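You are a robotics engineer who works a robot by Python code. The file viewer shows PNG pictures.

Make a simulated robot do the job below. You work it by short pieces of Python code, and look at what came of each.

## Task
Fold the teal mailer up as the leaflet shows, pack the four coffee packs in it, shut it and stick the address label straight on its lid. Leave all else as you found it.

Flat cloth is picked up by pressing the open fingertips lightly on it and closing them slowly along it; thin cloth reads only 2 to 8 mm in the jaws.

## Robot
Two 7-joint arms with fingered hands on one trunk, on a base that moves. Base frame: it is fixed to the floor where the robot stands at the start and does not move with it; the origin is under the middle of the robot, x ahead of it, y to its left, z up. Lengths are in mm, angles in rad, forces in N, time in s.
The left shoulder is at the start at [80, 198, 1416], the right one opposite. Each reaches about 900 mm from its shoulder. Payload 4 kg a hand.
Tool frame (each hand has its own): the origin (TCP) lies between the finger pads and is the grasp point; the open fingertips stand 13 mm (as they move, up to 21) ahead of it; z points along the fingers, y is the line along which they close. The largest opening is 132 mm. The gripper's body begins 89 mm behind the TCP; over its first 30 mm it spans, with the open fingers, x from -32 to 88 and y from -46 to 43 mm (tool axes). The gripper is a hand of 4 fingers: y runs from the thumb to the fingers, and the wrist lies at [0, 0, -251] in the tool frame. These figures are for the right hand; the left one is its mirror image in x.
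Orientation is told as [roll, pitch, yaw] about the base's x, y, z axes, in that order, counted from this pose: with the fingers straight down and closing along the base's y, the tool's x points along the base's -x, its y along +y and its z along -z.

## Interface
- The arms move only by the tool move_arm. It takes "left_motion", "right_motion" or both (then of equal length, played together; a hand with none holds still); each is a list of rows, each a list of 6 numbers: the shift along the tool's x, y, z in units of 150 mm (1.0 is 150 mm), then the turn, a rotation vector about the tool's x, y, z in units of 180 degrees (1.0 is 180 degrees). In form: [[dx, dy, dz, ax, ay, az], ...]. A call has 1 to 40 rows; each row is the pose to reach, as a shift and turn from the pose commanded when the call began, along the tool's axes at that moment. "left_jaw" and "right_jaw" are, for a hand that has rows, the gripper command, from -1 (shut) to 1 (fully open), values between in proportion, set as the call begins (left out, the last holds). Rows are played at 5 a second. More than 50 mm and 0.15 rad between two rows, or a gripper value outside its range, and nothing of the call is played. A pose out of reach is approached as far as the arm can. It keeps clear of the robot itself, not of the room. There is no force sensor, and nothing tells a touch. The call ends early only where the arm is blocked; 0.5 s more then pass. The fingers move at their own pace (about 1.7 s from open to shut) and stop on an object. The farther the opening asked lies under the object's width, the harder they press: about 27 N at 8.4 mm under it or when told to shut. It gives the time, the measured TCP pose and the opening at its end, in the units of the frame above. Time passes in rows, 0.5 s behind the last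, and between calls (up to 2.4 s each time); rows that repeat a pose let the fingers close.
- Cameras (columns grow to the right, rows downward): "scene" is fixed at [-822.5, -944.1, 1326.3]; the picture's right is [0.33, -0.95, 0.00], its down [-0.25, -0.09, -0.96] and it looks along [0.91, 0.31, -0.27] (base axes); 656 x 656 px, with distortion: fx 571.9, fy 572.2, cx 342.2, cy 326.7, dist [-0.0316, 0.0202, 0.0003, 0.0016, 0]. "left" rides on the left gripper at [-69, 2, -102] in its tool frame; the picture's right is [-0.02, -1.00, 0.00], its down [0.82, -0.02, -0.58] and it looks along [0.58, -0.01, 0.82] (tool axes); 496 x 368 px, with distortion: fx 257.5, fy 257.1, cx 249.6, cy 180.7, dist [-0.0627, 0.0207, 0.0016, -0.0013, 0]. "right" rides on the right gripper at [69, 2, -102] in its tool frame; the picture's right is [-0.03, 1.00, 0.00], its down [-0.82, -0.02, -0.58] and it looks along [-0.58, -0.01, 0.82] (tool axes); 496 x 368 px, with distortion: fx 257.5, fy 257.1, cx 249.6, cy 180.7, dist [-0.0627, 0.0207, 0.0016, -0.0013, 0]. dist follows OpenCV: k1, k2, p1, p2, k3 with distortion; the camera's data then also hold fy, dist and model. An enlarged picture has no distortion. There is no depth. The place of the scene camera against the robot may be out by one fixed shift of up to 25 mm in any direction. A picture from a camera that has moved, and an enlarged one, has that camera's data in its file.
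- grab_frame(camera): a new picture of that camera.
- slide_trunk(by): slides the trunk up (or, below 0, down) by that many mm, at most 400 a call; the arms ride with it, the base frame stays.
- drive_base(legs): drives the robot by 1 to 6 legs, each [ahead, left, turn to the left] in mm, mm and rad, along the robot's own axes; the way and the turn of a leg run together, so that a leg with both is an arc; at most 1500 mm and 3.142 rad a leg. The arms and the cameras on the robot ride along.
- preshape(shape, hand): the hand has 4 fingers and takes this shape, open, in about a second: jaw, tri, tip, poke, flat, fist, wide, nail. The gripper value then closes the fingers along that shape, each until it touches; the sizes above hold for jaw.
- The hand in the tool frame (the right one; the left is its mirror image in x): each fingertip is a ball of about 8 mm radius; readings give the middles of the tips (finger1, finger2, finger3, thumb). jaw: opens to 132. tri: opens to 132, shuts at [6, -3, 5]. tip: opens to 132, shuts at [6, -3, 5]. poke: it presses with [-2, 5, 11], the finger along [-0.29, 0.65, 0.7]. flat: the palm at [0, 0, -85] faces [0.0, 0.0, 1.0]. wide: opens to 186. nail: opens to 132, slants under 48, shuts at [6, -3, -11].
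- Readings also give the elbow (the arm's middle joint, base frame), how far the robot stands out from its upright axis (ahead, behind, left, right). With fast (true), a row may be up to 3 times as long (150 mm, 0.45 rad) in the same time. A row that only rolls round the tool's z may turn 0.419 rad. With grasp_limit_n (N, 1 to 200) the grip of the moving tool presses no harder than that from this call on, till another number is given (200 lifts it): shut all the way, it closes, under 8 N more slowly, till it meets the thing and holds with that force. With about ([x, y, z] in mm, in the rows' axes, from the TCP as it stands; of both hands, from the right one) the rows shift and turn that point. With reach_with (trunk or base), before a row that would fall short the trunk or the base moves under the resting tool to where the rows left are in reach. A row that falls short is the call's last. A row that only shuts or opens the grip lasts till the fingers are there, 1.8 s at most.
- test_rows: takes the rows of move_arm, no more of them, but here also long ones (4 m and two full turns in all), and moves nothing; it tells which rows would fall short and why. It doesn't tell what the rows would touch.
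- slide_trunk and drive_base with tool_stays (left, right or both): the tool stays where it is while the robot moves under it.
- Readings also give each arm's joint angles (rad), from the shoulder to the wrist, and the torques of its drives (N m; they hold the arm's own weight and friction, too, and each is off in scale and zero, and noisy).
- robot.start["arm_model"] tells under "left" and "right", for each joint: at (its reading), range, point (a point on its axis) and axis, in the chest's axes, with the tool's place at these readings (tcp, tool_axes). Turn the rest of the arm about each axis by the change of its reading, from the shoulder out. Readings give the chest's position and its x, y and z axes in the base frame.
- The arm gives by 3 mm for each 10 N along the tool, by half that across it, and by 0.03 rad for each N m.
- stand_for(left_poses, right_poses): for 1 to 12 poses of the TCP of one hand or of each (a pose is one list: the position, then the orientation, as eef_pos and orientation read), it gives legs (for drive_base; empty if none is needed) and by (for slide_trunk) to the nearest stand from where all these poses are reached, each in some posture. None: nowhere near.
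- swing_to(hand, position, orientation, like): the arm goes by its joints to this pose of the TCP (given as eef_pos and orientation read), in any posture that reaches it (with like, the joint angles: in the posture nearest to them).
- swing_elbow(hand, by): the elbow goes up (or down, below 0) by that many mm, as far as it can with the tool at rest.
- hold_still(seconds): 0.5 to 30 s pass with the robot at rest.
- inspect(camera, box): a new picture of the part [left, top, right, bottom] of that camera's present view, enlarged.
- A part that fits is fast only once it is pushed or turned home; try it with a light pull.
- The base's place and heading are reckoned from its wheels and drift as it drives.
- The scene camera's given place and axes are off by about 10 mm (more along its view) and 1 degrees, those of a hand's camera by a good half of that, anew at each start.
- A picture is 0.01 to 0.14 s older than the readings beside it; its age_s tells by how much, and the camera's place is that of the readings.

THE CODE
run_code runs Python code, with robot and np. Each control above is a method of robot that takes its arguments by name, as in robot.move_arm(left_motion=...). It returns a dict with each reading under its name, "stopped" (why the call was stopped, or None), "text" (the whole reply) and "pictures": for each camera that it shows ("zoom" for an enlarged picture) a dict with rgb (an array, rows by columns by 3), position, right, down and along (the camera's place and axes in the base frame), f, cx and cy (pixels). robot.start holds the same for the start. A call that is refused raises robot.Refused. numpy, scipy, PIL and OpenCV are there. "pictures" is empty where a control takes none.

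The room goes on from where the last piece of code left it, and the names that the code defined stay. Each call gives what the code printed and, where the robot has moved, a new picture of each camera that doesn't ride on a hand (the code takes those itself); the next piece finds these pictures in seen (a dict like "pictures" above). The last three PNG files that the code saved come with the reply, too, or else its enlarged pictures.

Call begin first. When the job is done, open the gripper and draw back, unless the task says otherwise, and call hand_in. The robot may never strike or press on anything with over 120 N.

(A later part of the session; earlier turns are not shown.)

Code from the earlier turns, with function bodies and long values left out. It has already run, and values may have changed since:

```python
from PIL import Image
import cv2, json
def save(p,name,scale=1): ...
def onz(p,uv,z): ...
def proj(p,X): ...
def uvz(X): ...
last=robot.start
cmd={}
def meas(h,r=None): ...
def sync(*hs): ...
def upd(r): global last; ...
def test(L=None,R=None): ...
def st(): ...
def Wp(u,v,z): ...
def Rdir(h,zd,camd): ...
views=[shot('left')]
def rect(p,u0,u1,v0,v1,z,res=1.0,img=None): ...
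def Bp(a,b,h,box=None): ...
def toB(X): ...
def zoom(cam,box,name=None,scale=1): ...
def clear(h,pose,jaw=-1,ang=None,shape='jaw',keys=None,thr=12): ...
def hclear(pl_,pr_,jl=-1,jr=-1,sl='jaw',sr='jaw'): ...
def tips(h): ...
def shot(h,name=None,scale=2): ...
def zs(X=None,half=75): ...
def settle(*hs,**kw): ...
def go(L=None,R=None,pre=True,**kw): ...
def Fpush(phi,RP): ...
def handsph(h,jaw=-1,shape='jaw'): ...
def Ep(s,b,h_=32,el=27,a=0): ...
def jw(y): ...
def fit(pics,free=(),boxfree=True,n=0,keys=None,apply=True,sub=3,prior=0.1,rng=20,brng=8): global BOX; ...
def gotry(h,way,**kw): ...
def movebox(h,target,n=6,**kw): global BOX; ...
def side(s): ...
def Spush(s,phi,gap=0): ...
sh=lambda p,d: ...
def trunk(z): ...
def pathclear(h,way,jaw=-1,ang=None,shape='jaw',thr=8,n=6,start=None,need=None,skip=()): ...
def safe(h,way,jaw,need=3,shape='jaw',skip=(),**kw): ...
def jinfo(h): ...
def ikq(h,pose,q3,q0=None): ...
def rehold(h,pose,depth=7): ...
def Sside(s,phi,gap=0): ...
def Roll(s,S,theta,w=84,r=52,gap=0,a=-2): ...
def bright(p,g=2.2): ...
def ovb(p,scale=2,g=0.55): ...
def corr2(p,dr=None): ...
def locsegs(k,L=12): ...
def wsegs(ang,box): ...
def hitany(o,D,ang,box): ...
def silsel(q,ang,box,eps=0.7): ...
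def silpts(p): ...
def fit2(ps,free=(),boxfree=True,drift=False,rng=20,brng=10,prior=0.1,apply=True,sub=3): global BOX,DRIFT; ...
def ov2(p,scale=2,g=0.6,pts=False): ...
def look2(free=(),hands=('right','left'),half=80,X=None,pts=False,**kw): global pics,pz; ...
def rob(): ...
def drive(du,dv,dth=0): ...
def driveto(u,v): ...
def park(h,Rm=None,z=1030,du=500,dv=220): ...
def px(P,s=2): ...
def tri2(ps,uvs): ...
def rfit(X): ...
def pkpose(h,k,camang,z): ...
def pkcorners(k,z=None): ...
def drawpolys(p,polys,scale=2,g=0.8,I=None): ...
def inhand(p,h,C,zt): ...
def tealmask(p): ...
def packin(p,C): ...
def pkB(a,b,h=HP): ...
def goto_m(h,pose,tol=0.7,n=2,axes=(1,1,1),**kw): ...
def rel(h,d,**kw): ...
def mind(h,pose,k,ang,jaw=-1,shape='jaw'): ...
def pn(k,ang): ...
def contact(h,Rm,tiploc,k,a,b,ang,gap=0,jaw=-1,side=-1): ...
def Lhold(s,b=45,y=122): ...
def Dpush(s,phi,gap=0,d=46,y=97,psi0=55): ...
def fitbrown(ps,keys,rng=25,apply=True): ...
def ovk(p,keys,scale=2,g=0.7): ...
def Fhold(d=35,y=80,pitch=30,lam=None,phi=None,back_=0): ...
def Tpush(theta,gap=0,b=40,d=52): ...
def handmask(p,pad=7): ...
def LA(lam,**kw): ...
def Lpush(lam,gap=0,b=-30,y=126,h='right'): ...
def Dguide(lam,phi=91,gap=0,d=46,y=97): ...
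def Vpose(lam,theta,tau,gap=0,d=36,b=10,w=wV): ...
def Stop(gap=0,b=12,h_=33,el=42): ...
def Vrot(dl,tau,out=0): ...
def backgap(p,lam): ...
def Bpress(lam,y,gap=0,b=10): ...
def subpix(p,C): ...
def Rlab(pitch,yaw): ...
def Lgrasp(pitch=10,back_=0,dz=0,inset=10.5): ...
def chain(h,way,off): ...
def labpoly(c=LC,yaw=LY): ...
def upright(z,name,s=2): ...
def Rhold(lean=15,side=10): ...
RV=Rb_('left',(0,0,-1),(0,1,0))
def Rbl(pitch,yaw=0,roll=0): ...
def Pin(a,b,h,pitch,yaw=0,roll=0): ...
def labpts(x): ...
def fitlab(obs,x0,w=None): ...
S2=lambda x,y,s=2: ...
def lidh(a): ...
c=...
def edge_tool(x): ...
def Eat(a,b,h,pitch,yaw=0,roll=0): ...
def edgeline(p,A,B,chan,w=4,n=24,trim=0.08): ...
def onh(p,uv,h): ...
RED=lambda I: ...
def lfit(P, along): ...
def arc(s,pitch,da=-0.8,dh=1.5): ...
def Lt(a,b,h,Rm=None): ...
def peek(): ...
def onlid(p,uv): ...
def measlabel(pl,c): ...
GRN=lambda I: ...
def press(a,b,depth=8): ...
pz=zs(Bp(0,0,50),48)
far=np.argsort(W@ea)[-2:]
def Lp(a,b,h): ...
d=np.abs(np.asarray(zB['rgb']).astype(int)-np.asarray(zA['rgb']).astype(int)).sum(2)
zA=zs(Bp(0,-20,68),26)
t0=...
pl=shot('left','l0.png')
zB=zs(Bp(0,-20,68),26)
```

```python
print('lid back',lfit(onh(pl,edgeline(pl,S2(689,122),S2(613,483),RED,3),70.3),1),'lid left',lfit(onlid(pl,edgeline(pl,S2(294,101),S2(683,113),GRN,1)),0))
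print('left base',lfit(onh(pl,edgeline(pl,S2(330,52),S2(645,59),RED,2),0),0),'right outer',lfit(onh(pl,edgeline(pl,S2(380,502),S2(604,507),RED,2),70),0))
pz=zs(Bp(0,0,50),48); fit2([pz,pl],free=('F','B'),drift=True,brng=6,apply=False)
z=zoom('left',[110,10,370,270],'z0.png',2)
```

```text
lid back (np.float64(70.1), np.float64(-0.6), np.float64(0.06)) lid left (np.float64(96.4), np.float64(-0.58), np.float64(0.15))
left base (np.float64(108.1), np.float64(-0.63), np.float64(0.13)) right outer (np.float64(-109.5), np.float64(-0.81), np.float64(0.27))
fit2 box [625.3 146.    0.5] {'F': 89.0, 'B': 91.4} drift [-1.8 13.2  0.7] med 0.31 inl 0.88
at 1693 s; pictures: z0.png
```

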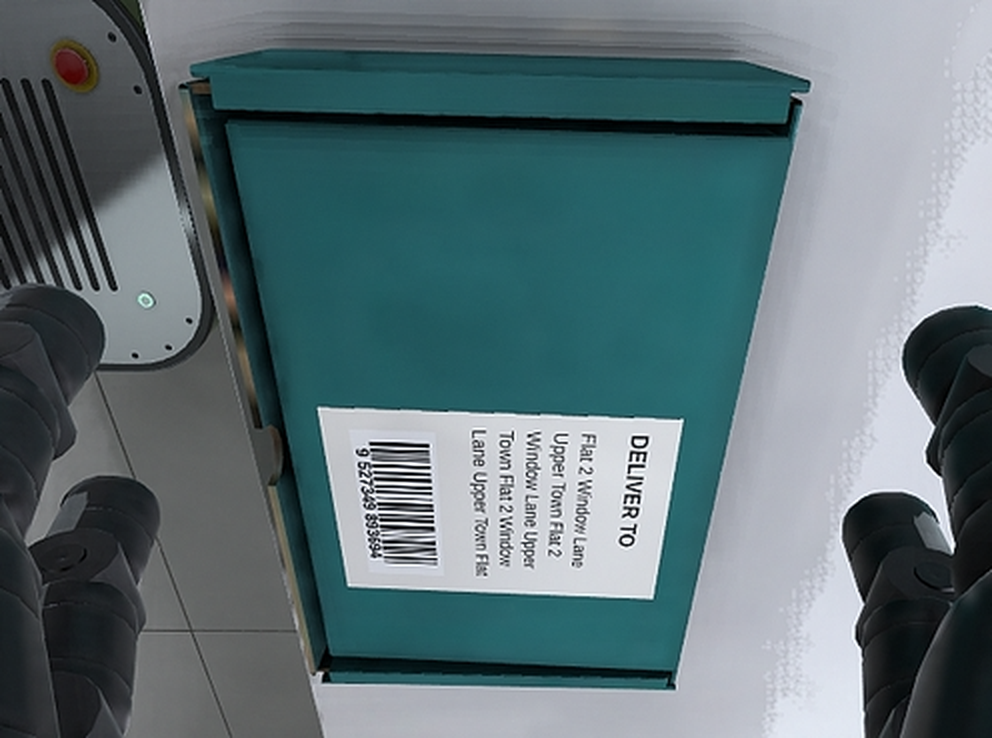

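```python
import os
print(robot.start['pictures'].keys(), sorted(os.listdir('.')))
s0=robot.start['pictures']['scene']; s1=robot.grab_frame(camera='scene')['pictures']['scene']
A=np.asarray(s0['rgb'])[220:450,130:656]; B=np.asarray(s1['rgb'])[220:450,130:656]
I=np.vstack([A,B]); Image.fromarray(I).resize((I.shape[1]*2,I.shape[0]*2),Image.LANCZOS).save('a.png')
pv=[(k,v.get('hand'),np.round(uvz(np.array(v['position']))).tolist()) for k,v in globals().items() if isinstance(v,dict) and 'rgb' in v]; print(pv)
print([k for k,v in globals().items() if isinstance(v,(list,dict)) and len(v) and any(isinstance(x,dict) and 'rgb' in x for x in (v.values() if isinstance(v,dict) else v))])
```

```text
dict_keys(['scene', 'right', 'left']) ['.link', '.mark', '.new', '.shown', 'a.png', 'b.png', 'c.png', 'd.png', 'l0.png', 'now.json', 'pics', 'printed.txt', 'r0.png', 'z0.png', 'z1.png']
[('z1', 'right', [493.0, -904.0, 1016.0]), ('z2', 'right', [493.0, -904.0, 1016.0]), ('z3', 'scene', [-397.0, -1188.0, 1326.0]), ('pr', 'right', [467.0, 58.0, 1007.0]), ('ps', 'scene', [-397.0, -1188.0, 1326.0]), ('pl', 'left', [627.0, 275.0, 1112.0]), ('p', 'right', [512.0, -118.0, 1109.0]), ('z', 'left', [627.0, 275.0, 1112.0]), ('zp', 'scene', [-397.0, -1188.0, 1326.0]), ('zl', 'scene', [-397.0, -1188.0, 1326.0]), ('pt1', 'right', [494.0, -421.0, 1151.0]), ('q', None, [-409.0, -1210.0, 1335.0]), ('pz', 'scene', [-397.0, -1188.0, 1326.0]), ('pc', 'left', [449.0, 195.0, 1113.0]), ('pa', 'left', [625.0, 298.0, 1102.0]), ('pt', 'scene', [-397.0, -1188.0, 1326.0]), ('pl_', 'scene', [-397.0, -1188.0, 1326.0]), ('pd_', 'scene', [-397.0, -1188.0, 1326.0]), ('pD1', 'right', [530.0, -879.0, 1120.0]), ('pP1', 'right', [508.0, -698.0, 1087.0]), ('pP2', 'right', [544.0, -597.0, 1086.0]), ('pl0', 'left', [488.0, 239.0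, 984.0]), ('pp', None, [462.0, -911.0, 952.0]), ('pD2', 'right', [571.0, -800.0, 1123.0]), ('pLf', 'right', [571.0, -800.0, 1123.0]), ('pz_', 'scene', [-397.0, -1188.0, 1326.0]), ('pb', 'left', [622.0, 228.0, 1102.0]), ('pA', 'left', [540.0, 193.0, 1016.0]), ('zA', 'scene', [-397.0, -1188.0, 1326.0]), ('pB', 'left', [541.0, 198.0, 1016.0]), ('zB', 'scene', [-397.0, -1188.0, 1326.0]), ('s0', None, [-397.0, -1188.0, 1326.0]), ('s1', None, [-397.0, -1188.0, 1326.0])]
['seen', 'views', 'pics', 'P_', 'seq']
at 1693 s; pictures: a.png
```

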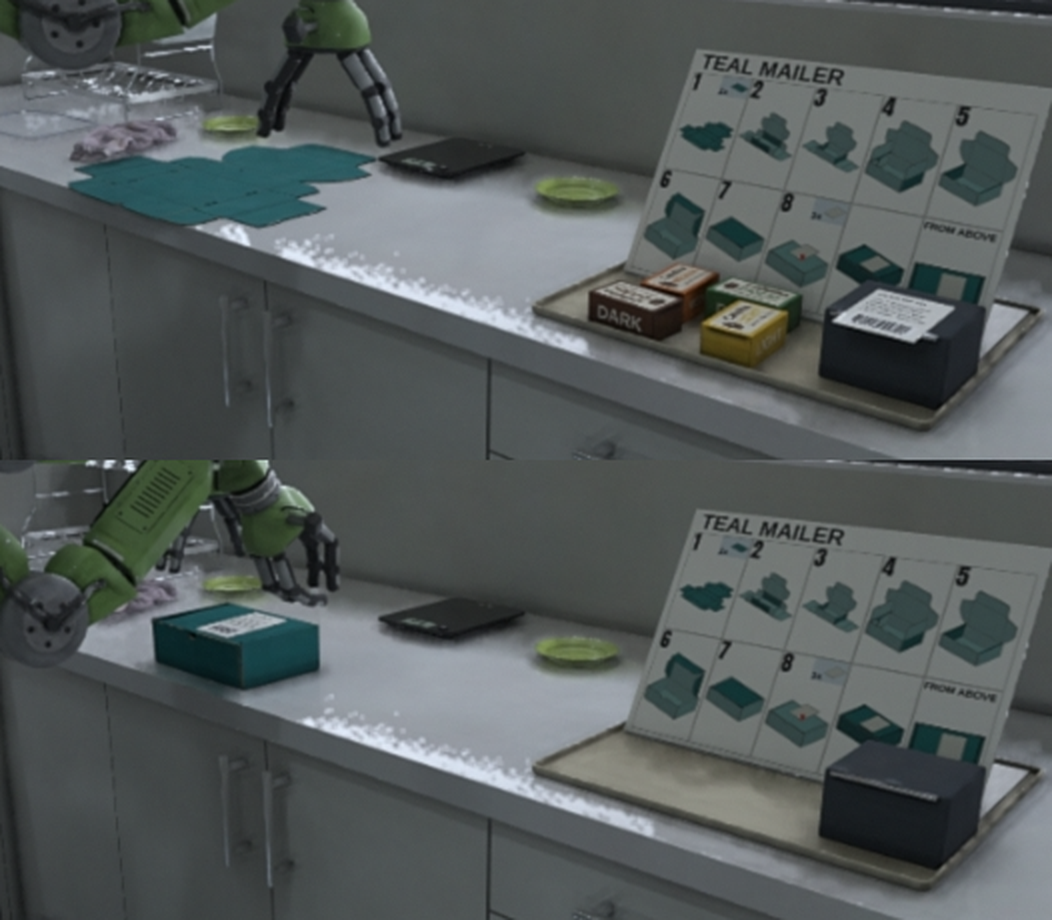

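```python
vs=list(views.values()) if isinstance(views,dict) else views
print([(np.round(uvz(np.array(v['position']))).tolist(),np.asarray(v['rgb']).shape) for v in vs if isinstance(v,dict) and 'rgb' in v])
L=[np.asarray(robot.start['pictures'][h]['rgb']) for h in ('left','right')]+[np.asarray(v['rgb']) for v in vs if isinstance(v,dict) and 'rgb' in v and np.asarray(v['rgb']).shape[:2]==(368,496)][:4]
while len(L)%2: L.append(L[0]*0)
Image.fromarray(np.vstack([np.hstack(L[i:i+2]) for i in range(0,len(L),2)]).astype(np.uint8)).save('a.png')
go(L=[(Bp(50,215,170),RV)],step=25); settle('left'); pc2=shot('left','l0.png')
```

```text
[([487.0, 201.0, 1182.0], (368, 496, 3)), ([557.0, 283.0, 1153.0], (368, 496, 3)), ([648.0, 402.0, 1138.0], (368, 496, 3)), ([512.0, 85.0, 1150.0], (368, 496, 3)), ([496.0, 199.0, 1101.0], (368, 496, 3)), ([570.0, 199.0, 1171.0], (368, 496, 3)), ([486.0, 131.0, 1160.0], (368, 496, 3)), ([555.0, 60.0, 1150.0], (368, 496, 3)), ([639.0, -33.0, 1134.0], (368, 496, 3)), ([518.0, 219.0, 1151.0], (368, 496, 3)), ([496.0, 161.0, 1101.0], (368, 496, 3)), ([565.0, 161.0, 1158.0], (368, 496, 3))]
at 1696 s; pictures: scene, a.png, l0.png
```

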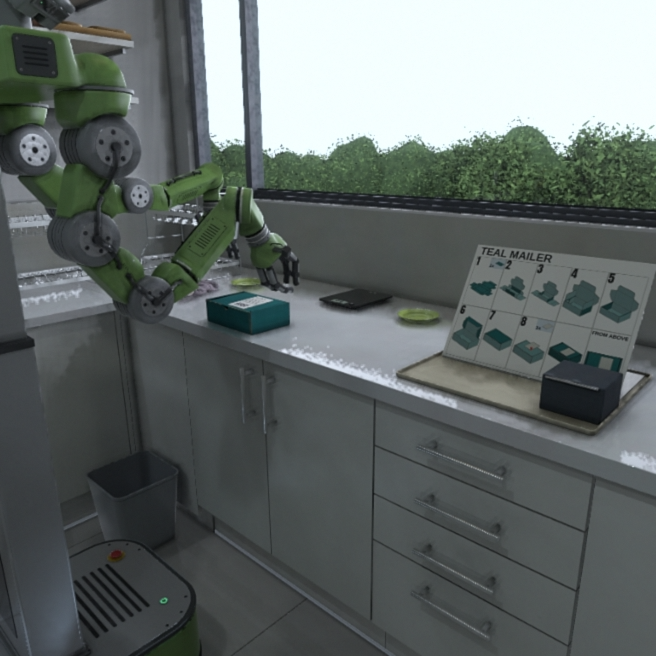

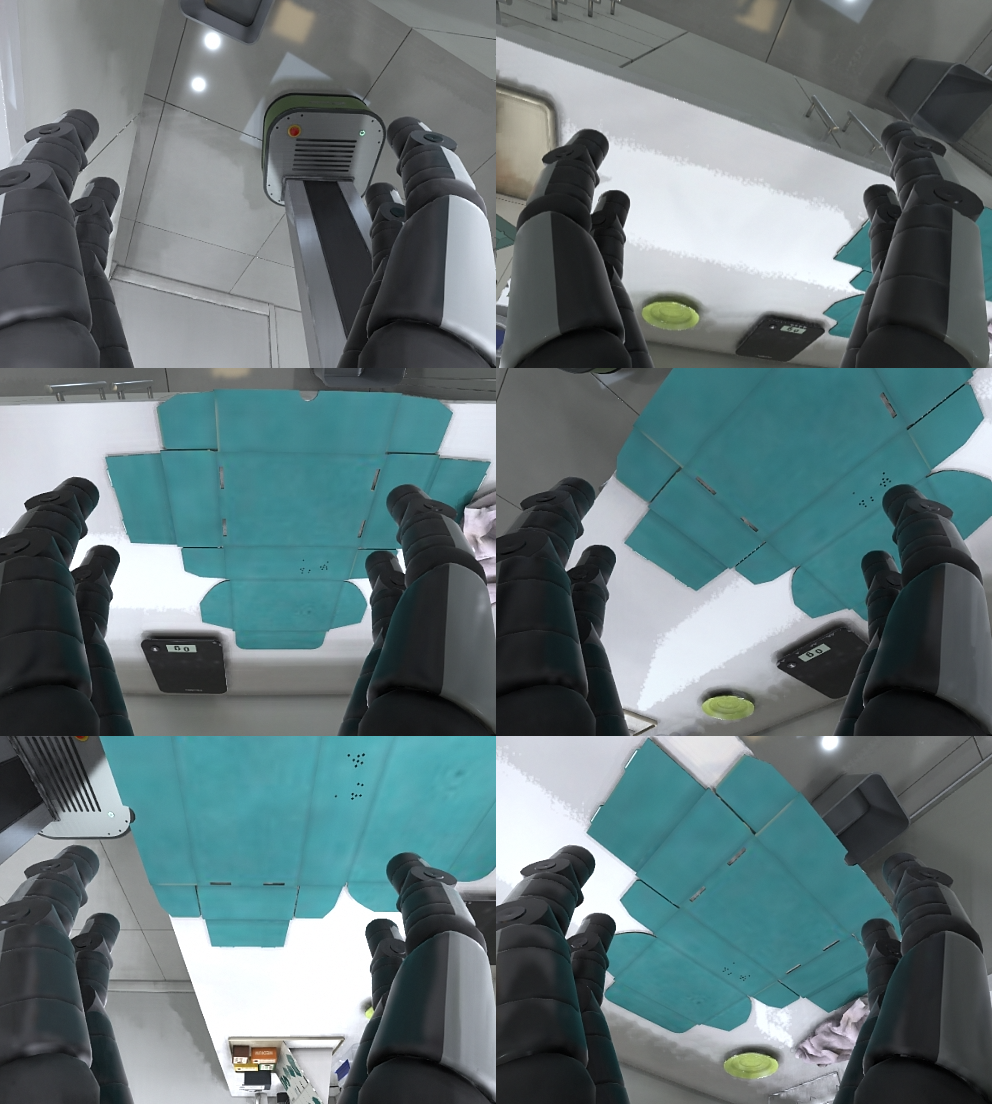

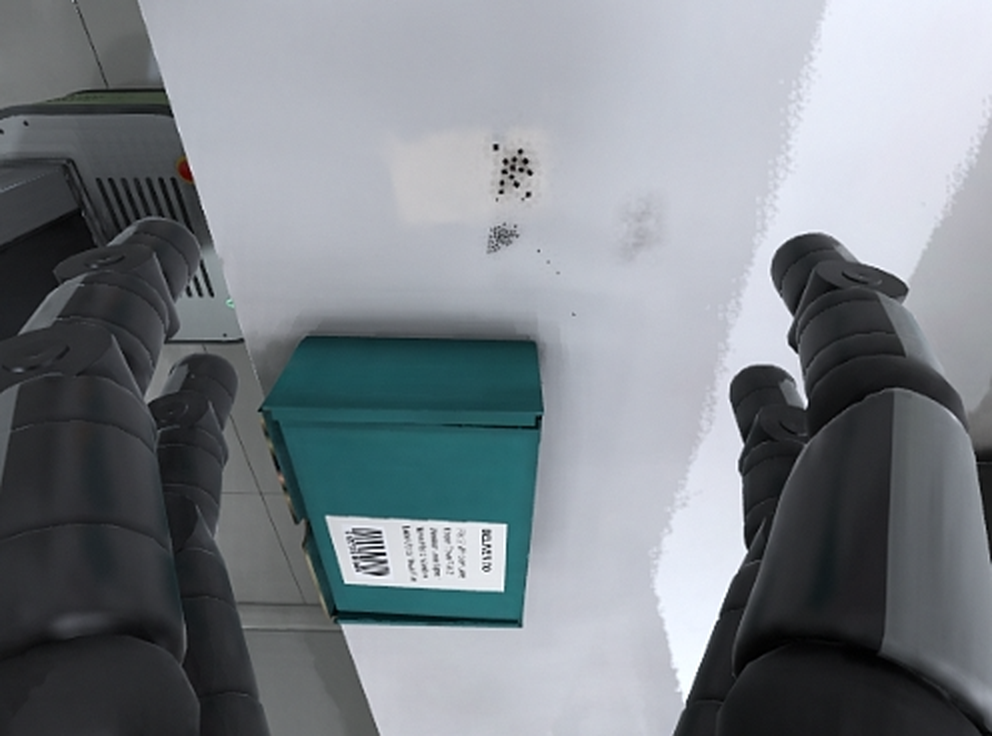

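```python
vv=[v for v in vs if isinstance(v,dict) and 'rgb' in v]
p0=vv[2]; p0.setdefault('hand','left')
print('start',np.round(uvz(onz(p0,[[347,18],[365,25],[355,30],[336,60],[360,48],[355,61]],853)),0).tolist())
print('now',np.round(uvz(onz(corr2(pc2),[S2(514,172),S2(496,147),S2(529,194),S2(503,237),S2(549,262),S2(574,314),S2(640,225)],850)),0).tolist())
A=rect(p0,860,600,150,450,853,0.5); B=rect(corr2(pc2),860,600,150,450,850,0.5)
Image.fromarray(np.hstack([A,B]).astype(np.uint8)).save('a.png')
z=zoom('left',[220,50,350,170],'z0.png',2)
```

```text
start [[743.0, 334.0, 853.0], [763.0, 328.0, 853.0], [754.0, 324.0, 853.0], [741.0, 293.0, 853.0], [764.0, 306.0, 853.0], [762.0, 293.0, 853.0]]
now [[682.0, 356.0, 850.0], [672.0, 369.0, 850.0], [690.0, 345.0, 850.0], [677.0, 321.0, 850.0], [704.0, 307.0, 850.0], [722.0, 273.0, 850.0], [752.0, 330.0, 850.0]]
Traceback (most recent call last):
  File "code235", line 5, in <module>
    A=rect(p0,860,600,150,450,853,0.5); B=rect(corr2(pc2),860,600,150,450,850,0.5)
  File "code11", line 13, in rect
    px=proj(p,X.reshape(-1,3)).reshape(uu.shape+(2,)).astype(np.float32)
       ~~~~^^^^^^^^^^^^^^^^^^^
  File "code3", line 21, in proj
    return cv2.projectPoints(c,np.zeros(3),np.zeros(3),K,d)[0].reshape(-1,2)
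           ^^^^^^^^^^^^^^^^^^^^^^^^^^^^^^^^^^^^^^^^^^^^^^^^^^^^^^^^^^^
AttributeError: 'NoneType' object has no attribute 'reshape'
at 1696 s; pictures: none, as the robot has not moved
```

```python
del px
def px(P): return (np.array(P,float)+.5)/2-.5
go(R=[(Wp(480,-190,1060),Rbl(60))],step=25,astep=0.08)
go(L=[(Wp(590,310,1010),RV)],step=25)
driveto(105,100); st()
go(L=[(Wp(700,300,940),RV)],step=20); settle('left'); pc2=shot('left','l0.png')
c=proj(corr2(pc2),Wp(695,335,850))[0]; z=zoom('left',[c[0]-90,c[1]-75,c[0]+90,c[1]+75],'z0.png',2)
```

```text
robot [102.4  98.5] -0.392 []
left uvz [ 680.4  339.2 1009.8] err [0. 0. 0.] aerr 0.000 grip 131.9 q [0.08, 0.16, 1.23, 0.54, 0.97, -2.49, -2.26]
right uvz [ 567.5 -161.5 1057.6] err [0. 0. 0.] aerr 0.000 grip 8.7 q [0.26, -0.51, 1.02, 1.89, 1.06, -2.41, -2.41]
t 1701.7 base [132.4, 51.6, -0.392] chest [138.6, 51.9, 1352.2]
Traceback (most recent call last):
  File "code236", line 7, in <module>
    c=proj(corr2(pc2),Wp(695,335,850))[0]; z=zoom('left',[c[0]-90,c[1]-75,c[0]+90,c[1]+75],'z0.png',2)
                                             ~~~~^^^^^^^^^^^^^^^^^^^^^^^^^^^^^^^^^^^^^^^^^^^^^^^^^^^^^
  File "code16", line 3, in zoom
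    p=robot.inspect(camera=cam,box=[int(b) for b in box])['pictures']['zoom']; p['hand']=cam
      ~~~~~~~~~~~~~^^^^^^^^^^^^^^^^^^^^^^^^^^^^^^^^^^^^^^
Refused: -20 is not a number from 0 to 368
at 1704 s; pictures: scene, l0.png
```

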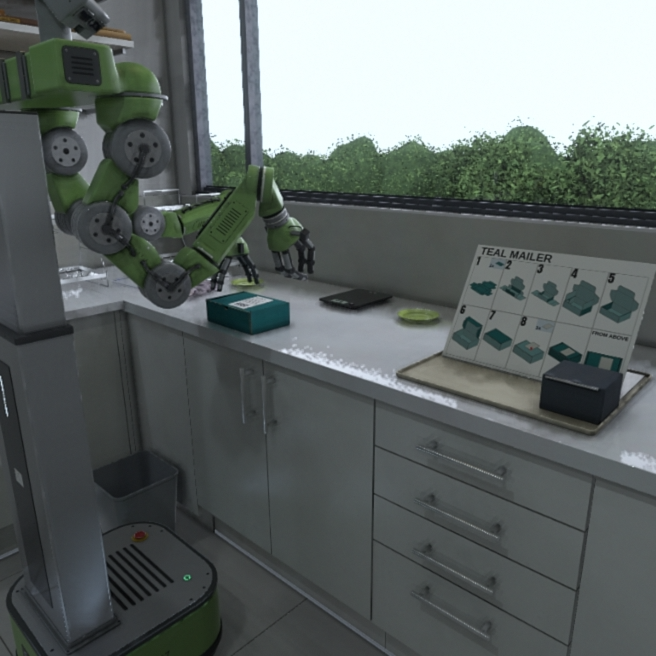

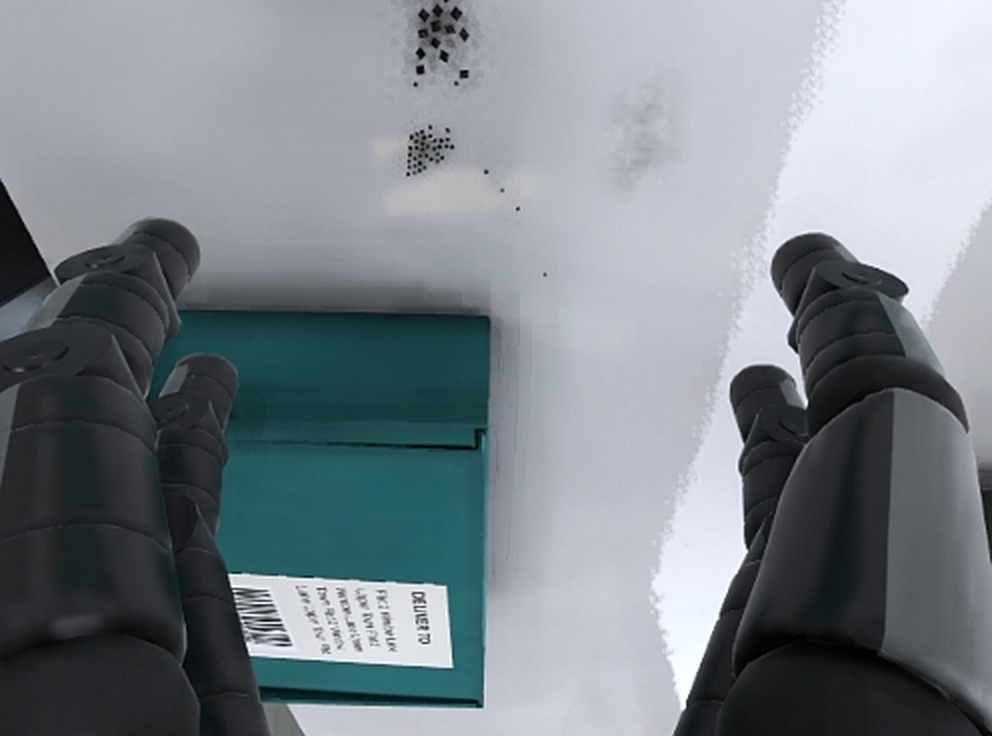

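```python
print(np.round(uvz(onz(corr2(pc2),[S2(440,35),S2(428,150),S2(645,130),S2(489,316),S2(545,274)],850)),0).tolist())
RS=Rdir('left',(0,0,-1),(0,1,0))
def Ls(u,v,z,Rm=None):
    Rm=RS if Rm is None else Rm; return (Wp(u,v,z)-Rm[:,2]*5,Rm)
go(L=[Ls(660,338,960)],step=20); go(L=cmd['left'],lj=-1,hold=3)
print(clear('left',Ls(655,338,860),thr=60),clear('left',Ls(745,338,860),thr=60)); print(test(L=[Ls(655,338,860),Ls(745,338,860)]).split('\n')[-1][:200])
go(L=[Ls(655,338,870)],step=15); settle('left'); t0=np.array(last['left_joint torques'])
for z_ in (863,861,859.5,858,856.5):
    go(L=[Ls(655,338,z_)],step=2,hold=1); dt=np.array(last['left_joint torques'])-t0; print(z_,np.round(uvz(tips('left')).mean(0),1),np.round(dt,1))
    if dt[1:3].mean()<-1.0: break
ZS=z_; p=shot('left','l0.png')
```

```text
[[681.0, 357.0, 850.0], [676.0, 321.0, 850.0], [752.0, 330.0, 850.0], [699.0, 253.0, 850.0], [721.0, 274.0, 850.0]]
{'base': 55.6, 'B': 54.5, 'eFL': 55.8, 'eBL': 54.5, 'SL': 51.5, 'TL': 51.5, 'IL': 56.9, 'counter': 2.3} {'B': 55.3, 'eBL': 55.3, 'SL': 52.2, 'TL': 53.6, 'IL': 59.0, 'counter': 2.3}
left fingertips at the last pose, as now bent (base frame): [[819.0, 43.0, 860.0], [805.0, 10.0, 860.0], [813.0, 6.0, 860.0], [827.0, 40.0, 861.0]]
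863 [654.5 338.7 863.5] [-0.2 -0.6  0.5  0.6 -0.1  0.1 -0. ]
861 [655.9 338.5 861.3] [ 0.   0.1 -0.   0.1 -0.   0.1 -0.1]
859.5 [655.  337.6 860.4] [-0.5  0.2  0.1  0.1 -0.1  0.1  0. ]
858 [655.4 338.  860.1] [-0.8 -2.  -1.5 -0.3 -0.1  0.2 -0. ]
at 1717 s; pictures: scene, l0.png
```

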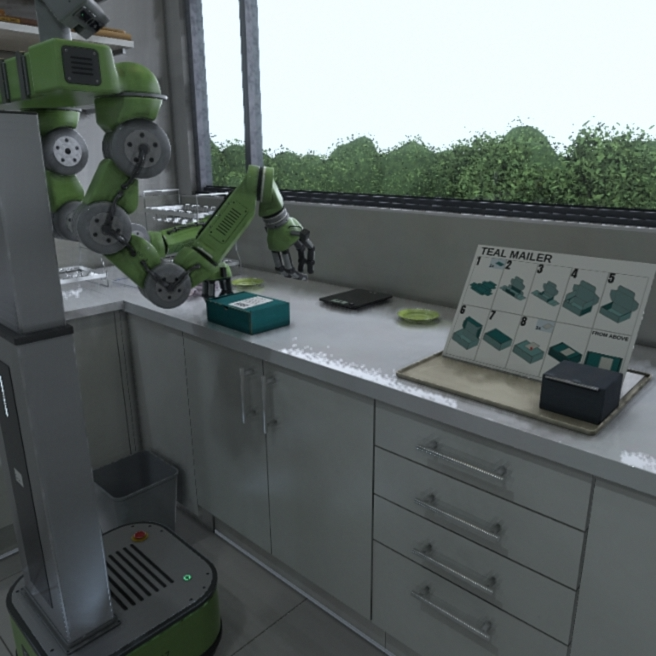

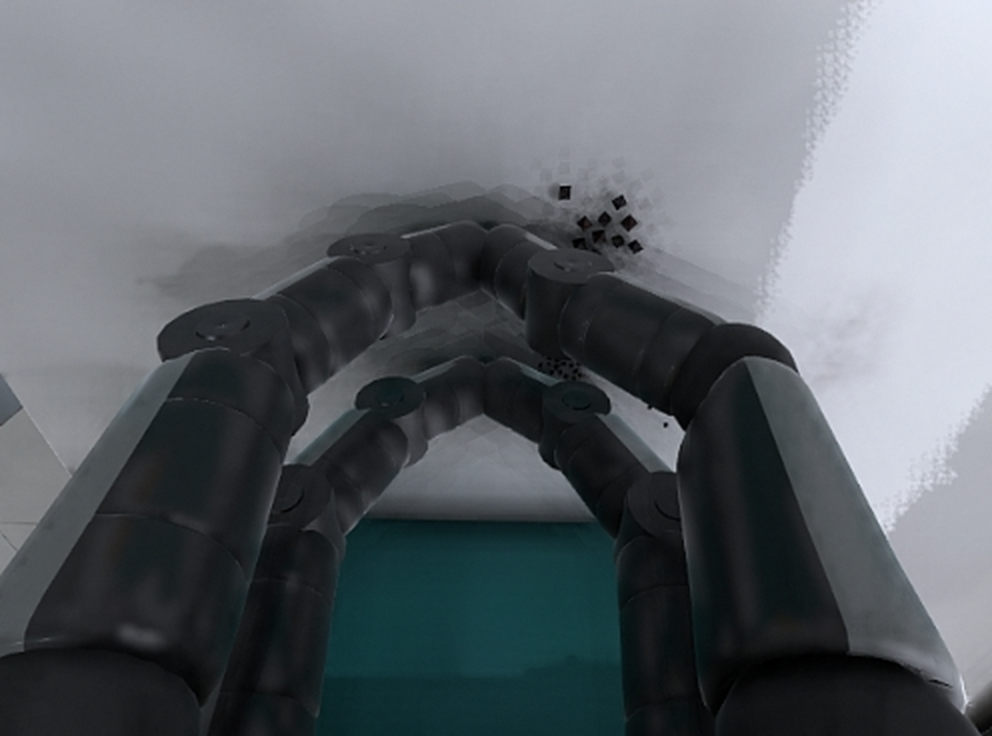

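```python
go(L=[Ls(655,338,858.7),Ls(738,336,858.7)],step=4); print(np.round(uvz(tips('left')).mean(0),1),np.round(np.array(last['left_joint torques'])-t0,1))
go(L=[Ls(733,336,861),Ls(730,336,900),Ls(715,250,975)],step=12); go(L=cmd['left'],lj=1); 
go(L=[Ls(715,315,945)],step=15); settle('left'); pc2=shot('left','l0.png')
```

```text
[738.6 335.8 860. ] [-0.4  3.1 -0.3 -0.   0.1  0.2  0.1]
at 1729 s; pictures: scene, l0.png
```

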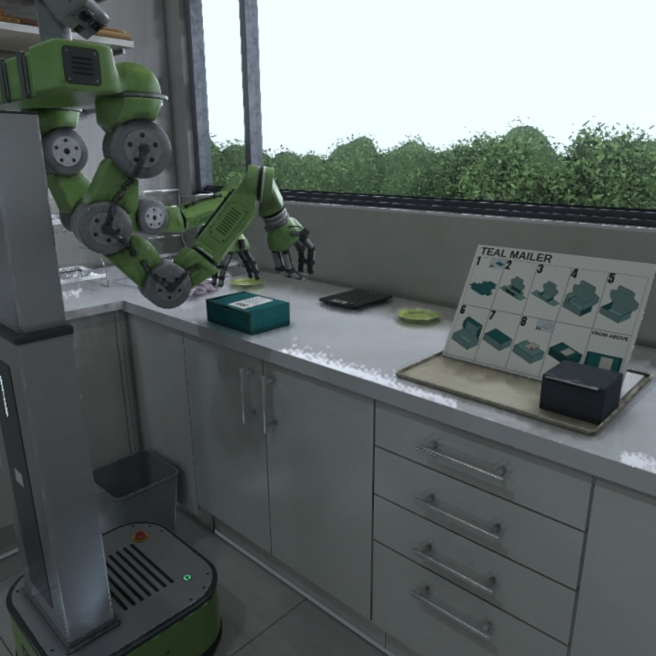

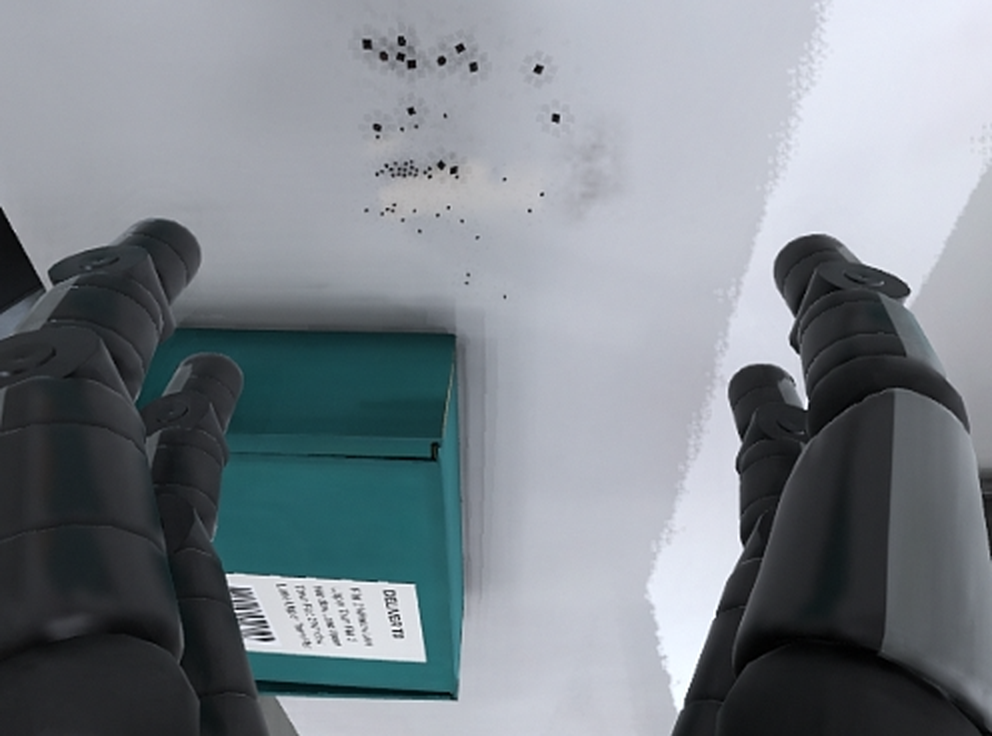

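```python
def crumbs(p,thr=90):
    I=np.asarray(p['rgb']).astype(float).mean(2); bg=cv2.medianBlur(I.astype(np.uint8),15).astype(float); M=((bg-I)>35)&(bg>110)
    n,lab,stt,cen=cv2.connectedComponentsWithStats(M.astype(np.uint8)); out=[]
    for i in range(1,n):
        if stt[i,4]<80:
            X=uvz(onz(corr2(p),cen[i],850.5))[0]
            if 640<X[0]<800 and 262<X[1]<410: out.append([X[0],X[1],stt[i,4]])
    return np.array(out)
C=crumbs(pc2); print(np.round(C).astype(int).tolist())
S=handsph('left',-1,'jaw'); print(np.round(S[(S[:,0]>10)&(S[:,0]<25)&(S[:,1]>0)&(S[:,2]>-70)],1))
```

```text
[[672, 369, 27], [684, 370, 18], [687, 368, 3], [704, 368, 18], [677, 365, 17], [683, 365, 18], [697, 364, 19], [687, 363, 22], [708, 362, 21], [731, 362, 20], [686, 348, 15], [698, 346, 3], [738, 347, 18], [673, 342, 16], [687, 343, 4], [682, 341, 4], [673, 338, 4], [679, 329, 4], [683, 329, 4], [685, 330, 4], [696, 329, 15], [679, 326, 32], [686, 326, 12], [691, 326, 14], [701, 326, 20], [672, 325, 8], [684, 325, 4], [720, 324, 4], [735, 319, 4], [677, 313, 2], [698, 312, 4], [665, 310, 4], [675, 311, 6], [685, 311, 3], [731, 312, 4], [672, 309, 4], [694, 309, 3], [680, 307, 3], [704, 307, 3], [686, 302, 4], [710, 300, 3], [706, 283, 2], [705, 279, 2], [722, 273, 3]]
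[[ 18.   34.5 -62.5  11. ]
 [ 18.   35.7 -54.3  11. ]
 [ 18.   36.8 -46.2  11. ]
 [ 18.   38.  -38.   11. ]
 [ 18.   38.  -38.   11. ]
 [ 18.   35.3 -33.2  10.8]
 [ 18.   32.7 -28.3  10.7]
 [ 18.   30.  -23.5  10.5]
 [ 18.   27.3 -18.7  10.3]
 [ 18.   24.7 -13.8  10.2]
 [ 18.   22.   -9.   10. ]
 [ 18.   22.   -9.   10. ]
 [ 18.   19.3  -6.7   9.7]
 [ 18.   16.7  -4.3   9.3]
 [ 18.   14.   -2.    9. ]
 [ 18.   11.3   0.3   8.7]
 [ 18.    8.7   2.7   8.3]
 [ 18.    6.    5.    8. ]]
at 1729 s; pictures: none, as the robot has not moved
```

```python
def blade(u,v,dz,yaw=0,th_=36):
    y=np.radians(yaw); d=np.array([np.cos(y),np.sin(y),0]); n=np.array([-d[1],d[0],0]); t=np.radians(th_)
    Rm=Rdir('left',tuple(-n*np.sin(t)+np.array([0,0,-np.cos(t)])),tuple(-d))
    sy=-np.sign(Rm[2,1]); sx=np.sign(Rm[:,0]@Wp(*d))
    mid=np.array([18*sx,14*sy,-2.])   # middle of the leading lower distal link
    return (Wp(u,v,849.7+9+dz)-Rm@mid,Rm)
way=[blade(650,378,90,-15),blade(650,378,8,-15),blade(650,378,0,-15),blade(742,353,0,-15)]
for w in way: print(clear('left',w,thr=50),np.round(uvz(w[0])),hclear(w,cmd['right'],-1,-.87))
go(L=[Ls(680,345,975)],step=20); go(L=cmd['left'],lj=-1,hold=2)
go(L=way[:1],step=20,astep=0.1); st()
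go(L=way[1:2],step=12); settle('left'); t0=np.array(last['left_joint torques'])
for dz in (4,2,0.5,-1,-2.5):
    go(L=[blade(650,378,dz,-15)],step=2,hold=1); dt=np.array(last['left_joint torques'])-t0; print(dz,np.round(uvz(meas('left')[0])-uvz(cmd['left'][0]),1),np.round(dt,1))
    if dt[1:3].mean()<-1.0: break
DZ=dz; p=shot('left','l0.png')
```

```text
{} [629. 371. 955.] 488.6
{'counter': 8.0} [629. 371. 873.] 503.5
{'counter': -0.0} [629. 371. 865.] 505.6
{'counter': -0.0} [721. 346. 865.] 501.1
left uvz [629.8 371.6 956.6] err [0.4 1.  1.3] aerr 0.007 grip 0.0 q [0.42, 0.32, 1.12, 0.13, 1.53, -2.54, -1.13]
right uvz [ 566.6 -161.3 1057.9] err [-0.8  0.2  0.3] aerr 0.005 grip 8.7 q [0.26, -0.54, 1.09, 1.85, 1.07, -2.42, -2.4]
t 1738.7 base [132.0, 51.7, -0.392] chest [136.0, 53.1, 1343.1]
4 [-0.1 -0.1  1.3] [ 0.5  0.2 -0.1 -0.1 -0.1  0.  -0. ]
2 [-1.   0.3 -0.2] [ 0.3  0.1 -0.3 -0.3 -0.1  0.  -0. ]
0.5 [ 0.1 -1.7  0.5] [-0.   0.8 -0.4 -0.3 -0.1  0.  -0. ]
-1 [-0.   0.9  1.3] [ 0.5  0.1 -0.7 -0.1 -0.1  0.  -0.1]
-2.5 [-0.7  0.8  1. ] [-0.2  0.2 -0.8 -0.5 -0.1  0.1 -0. ]
at 1745 s; pictures: scene, l0.png
```

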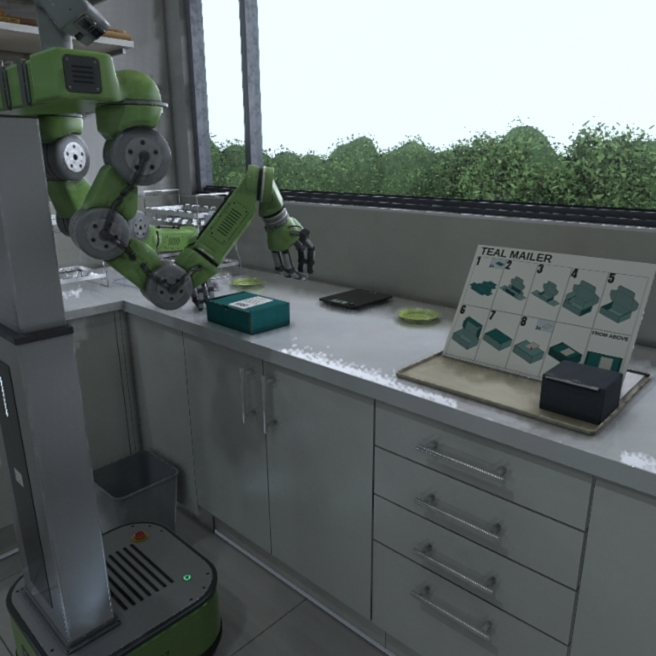

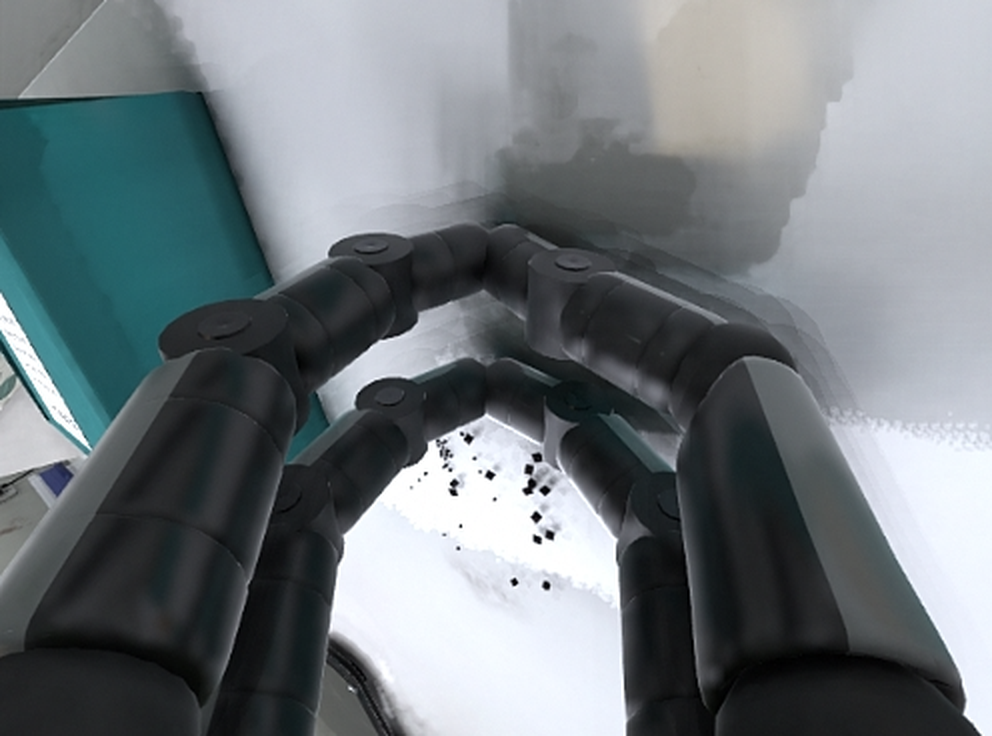

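```python
for dz in (-3.5,-4.5,-5.5):
    go(L=[blade(650,378,dz,-15)],step=2,hold=1); dt=np.array(last['left_joint torques'])-t0; e=uvz(meas('left')[0])-uvz(cmd['left'][0]); print(dz,np.round(e,1),np.round(dt,1))
    if dt[1:3].mean()<-1.0: break
DZ=dz+0.7
go(L=[blade(650,378,DZ,-15),blade(742,353,DZ,-15)],step=5); print(np.round(uvz(meas('left')[0])-uvz(cmd['left'][0]),1),np.round(np.array(last['left_joint torques'])-t0,1))
p=shot('left','r0.png')
go(L=[blade(738,354,3,-15),blade(736,354,20,-15),blade(650,350,60,-15)],step=12); p=shot('left','l0.png'); print(np.round(crumbs(p)).astype(int).tolist())
```

```text
-3.5 [-0.7  1.   1.7] [ 0.4 -0.5 -2.  -1.  -0.8 -0.2 -0.1]
Traceback (most recent call last):
  File "code241", line 5, in <module>
    go(L=[blade(650,378,DZ,-15),blade(742,353,DZ,-15)],step=5); print(np.round(uvz(meas('left')[0])-uvz(cmd['left'][0]),1),np.round(np.array(last['left_joint torques'])-t0,1))
    ~~^^^^^^^^^^^^^^^^^^^^^^^^^^^^^^^^^^^^^^^^^^^^^^^^^^^^^^^^
  File "code29", line 9, in go
    if 'every row is in reach' not in t: raise RuntimeError('PRETEST '+' | '.join(l for l in t.split('\n') if 'fingertips' not in l))
                                         ^^^^^^^^^^^^^^^^^^^^^^^^^^^^^^^^^^^^^^^^^^^^^^^^^^^^^^^^^^^^^^^^^^^^^^^^^^^^^^^^^^^^^^^^^^^^
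RuntimeError: PRETEST left hand would fall short: row 2 (row 2: the arm is stretched; short by 21.0 mm and 0.0 rad; the last pose is in reach with the trunk moved by -50.0 mm; with reach_with the robot looks for a place from which the rows are in reach)
at 1745 s; pictures: scene
```

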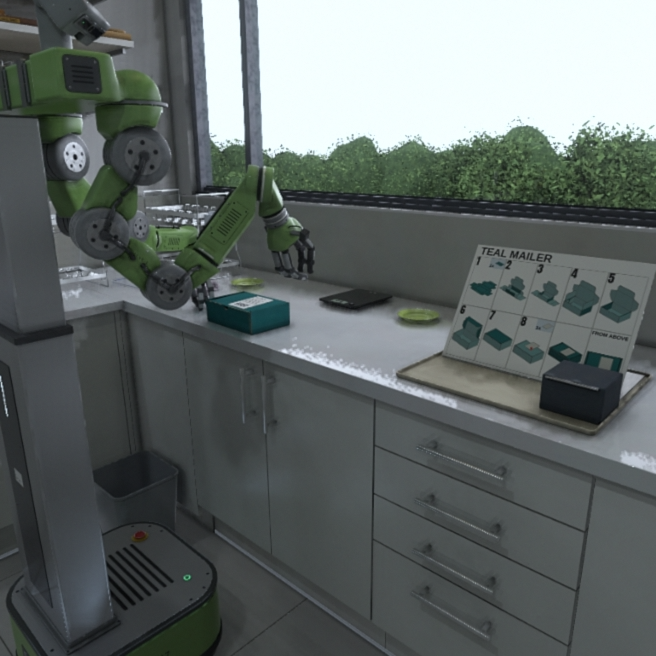

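```python
go(L=[blade(650,378,130,-15)],step=15)
r=upd(robot.slide_trunk(by=-80)); sync(); st()
def touch(u,v,yaw):
    go(L=[blade(u,v,40,yaw),blade(u,v,6,yaw)],step=12); settle('left'); t0=np.array(last['left_joint torques'])
    for dz in (0,-1.5,-2.7,-3.9,-5):
        go(L=[blade(u,v,dz,yaw)],step=2,hold=1); dt=np.array(last['left_joint torques'])-t0; e=uvz(meas('left')[0])-uvz(cmd['left'][0])
        if dt[1:3].mean()<-1.0 or dz+e[2]>dz+2.2: break
    print('touch',dz,np.round(e,1),np.round(dt,1)); return dz+0.5
def sweep(a,b):
    yaw=np.degrees(np.arctan2(b[1]-a[1],b[0]-a[0])); dz=touch(*a,yaw)
    go(L=[blade(*b,dz,yaw)],step=5); print('end',np.round(uvz(meas('left')[0])-uvz(cmd['left'][0]),1))
    d=(np.array(b)-a)/np.linalg.norm(np.array(b)-a); c=np.array(b)-4*d
    go(L=[blade(*c,4,yaw),blade(*c,25,yaw),blade(650,345,60,-10)],step=12)
sweep((650,378),(742,353)); p=shot('left','l0.png'); print(np.round(crumbs(p)).astype(int).tolist())
```

```text
left uvz [629.  370.8 914.9] err [0. 0. 0.] aerr 0.000 grip 0.0 q [0.42, 0.31, 1.19, 0.17, 1.75, -2.78, -0.88]
right uvz [ 566.8 -160.8  978.3] err [0. 0. 0.] aerr 0.000 grip 8.7 q [0.26, -0.53, 1.1, 1.85, 1.09, -2.44, -2.39]
t 1748.7 base [132.0, 51.7, -0.392] chest [135.4, 54.1, 1261.5]
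touch -2.7 [ 1.2 -1.2  2.1] [-0.1 -2.5 -2.9 -1.1 -0.8 -0.4 -0. ]
end [ 0.1 -1.9  1.8]
[[651, 378, 1], [652, 379, 1], [653, 383, 9], [676, 294, 23], [659, 390, 22], [687, 279, 15], [679, 309, 10], [679, 319, 2], [686, 303, 4], [685, 312, 5], [689, 312, 1], [689, 318, 2], [686, 326, 1], [686, 328, 3], [692, 329, 13], [688, 341, 4], [693, 332, 1], [691, 352, 5], [722, 295, 13], [704, 358, 5], [739, 298, 27], [712, 356, 3], [759, 321, 1], [785, 332, 4]]
at 1760 s; pictures: scene, l0.png
```

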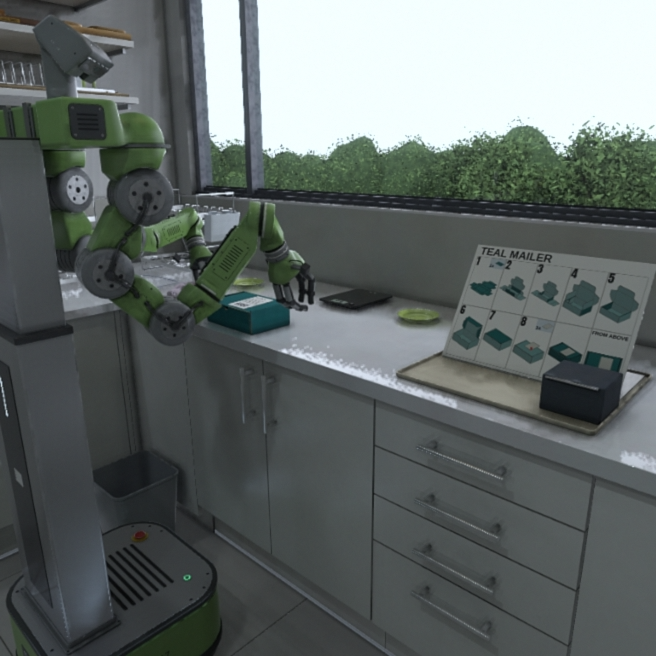

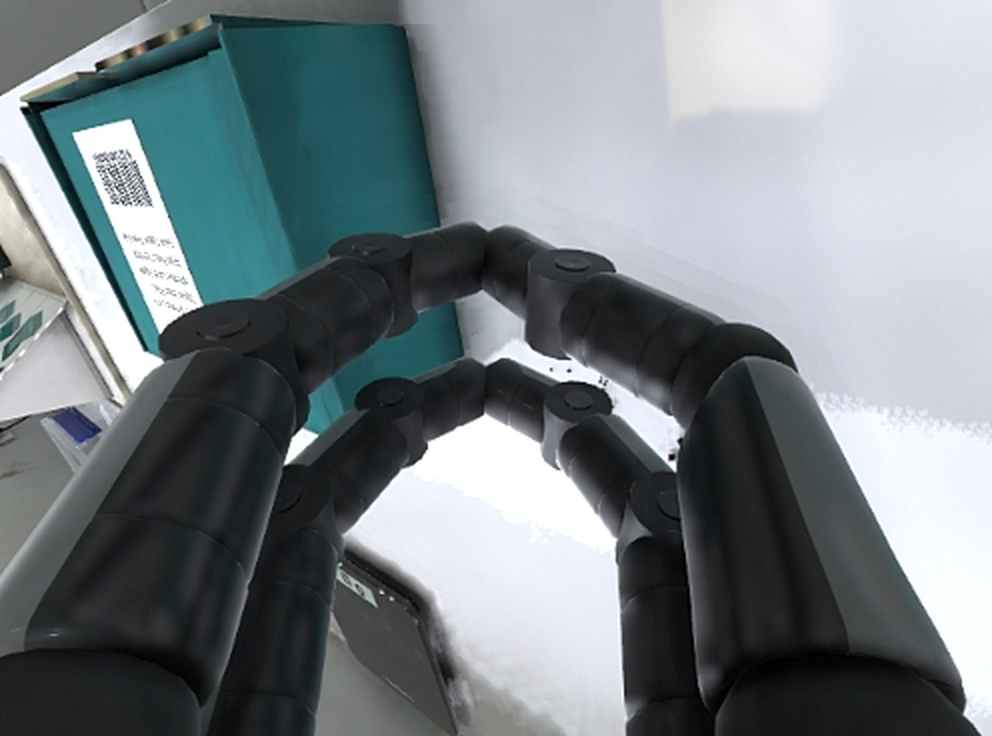

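```python
def lookc():
    go(L=[blade(690,385,100,-10)],step=15); go(L=cmd['left'],lj=1,hold=2); p=shot('left','l0.png')
    R_=rect(corr2(p),800,630,250,420,850.5,0.25); Image.fromarray(R_.astype(np.uint8)).save('a.png'); return p
p=lookc()
```

```text
Traceback (most recent call last):
  File "code243", line 4, in <module>
    p=lookc()
  File "code243", line 3, in lookc
    R_=rect(corr2(p),800,630,250,420,850.5,0.25); Image.fromarray(R_.astype(np.uint8)).save('a.png'); return p
  File "code11", line 13, in rect
    px=proj(p,X.reshape(-1,3)).reshape(uu.shape+(2,)).astype(np.float32)
       ~~~~^^^^^^^^^^^^^^^^^^^
  File "code3", line 21, in proj
    return cv2.projectPoints(c,np.zeros(3),np.zeros(3),K,d)[0].reshape(-1,2)
           ^^^^^^^^^^^^^^^^^^^^^^^^^^^^^^^^^^^^^^^^^^^^^^^^^^^^^^^^^^^
AttributeError: 'NoneType' object has no attribute 'reshape'
at 1763 s; pictures: scene, l0.png
```

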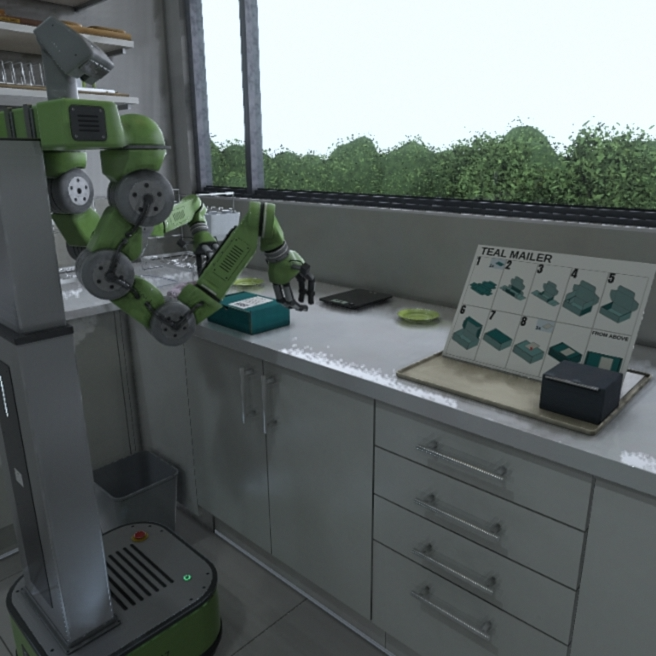

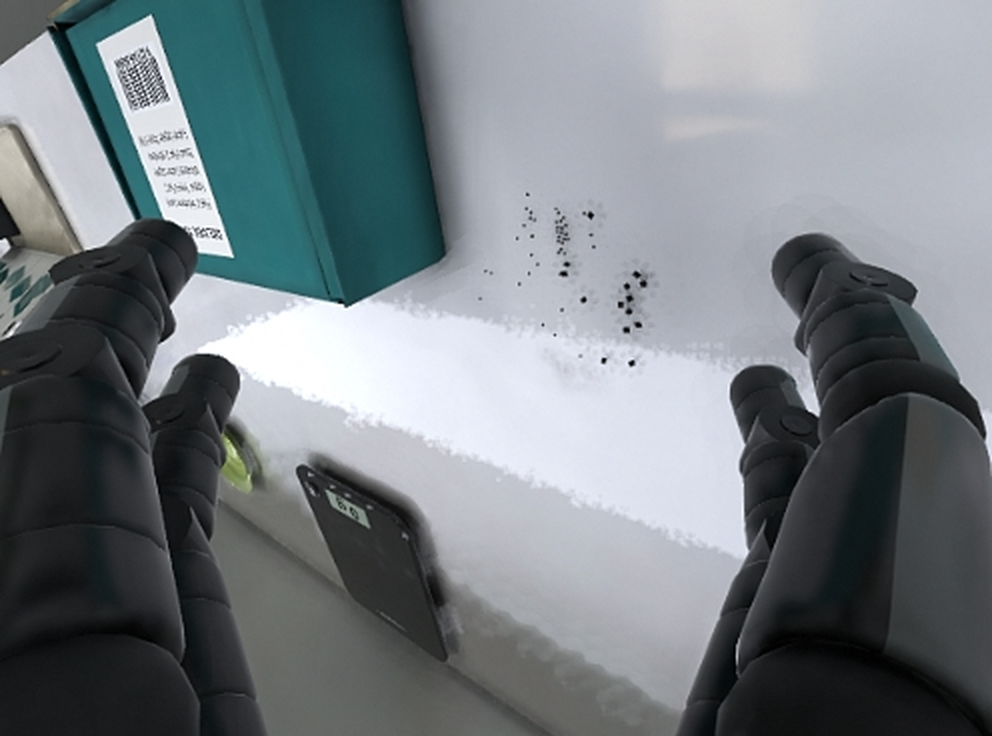

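```python
def lookc(move=True):
    if move: go(L=[blade(690,385,100,-10)],step=15); go(L=cmd['left'],lj=1,hold=2)
    p=shot('left','l0.png'); R_=np.ascontiguousarray(rect(corr2(p),640,810,250,420,850.5,0.25).astype(np.uint8))
    cv2.circle(R_,(int((420-320)*4),int((810-753)*4)),200,(255,0,0),1); Image.fromarray(R_).save('a.png'); return p
p=lookc(False); C=crumbs(p); print(np.round(C).astype(int).tolist())
```

```text
[[665, 311, 3], [671, 309, 3], [675, 312, 11], [671, 326, 5], [672, 341, 14], [676, 327, 11], [679, 307, 4], [680, 328, 22], [684, 311, 4], [681, 342, 3], [685, 302, 2], [684, 327, 15], [686, 343, 2], [690, 326, 9], [693, 310, 2], [697, 313, 4], [696, 329, 10], [705, 280, 2], [701, 327, 16], [698, 365, 35], [705, 284, 1], [703, 307, 2], [709, 301, 3], [703, 358, 10], [708, 360, 15], [721, 273, 2], [712, 337, 10], [712, 355, 9], [714, 359, 11], [719, 325, 4], [729, 313, 2], [720, 364, 11], [724, 358, 14], [734, 320, 1], [743, 333, 3], [742, 347, 11], [741, 361, 12], [737, 408, 29]]
at 1763 s; pictures: l0.png, a.png
```

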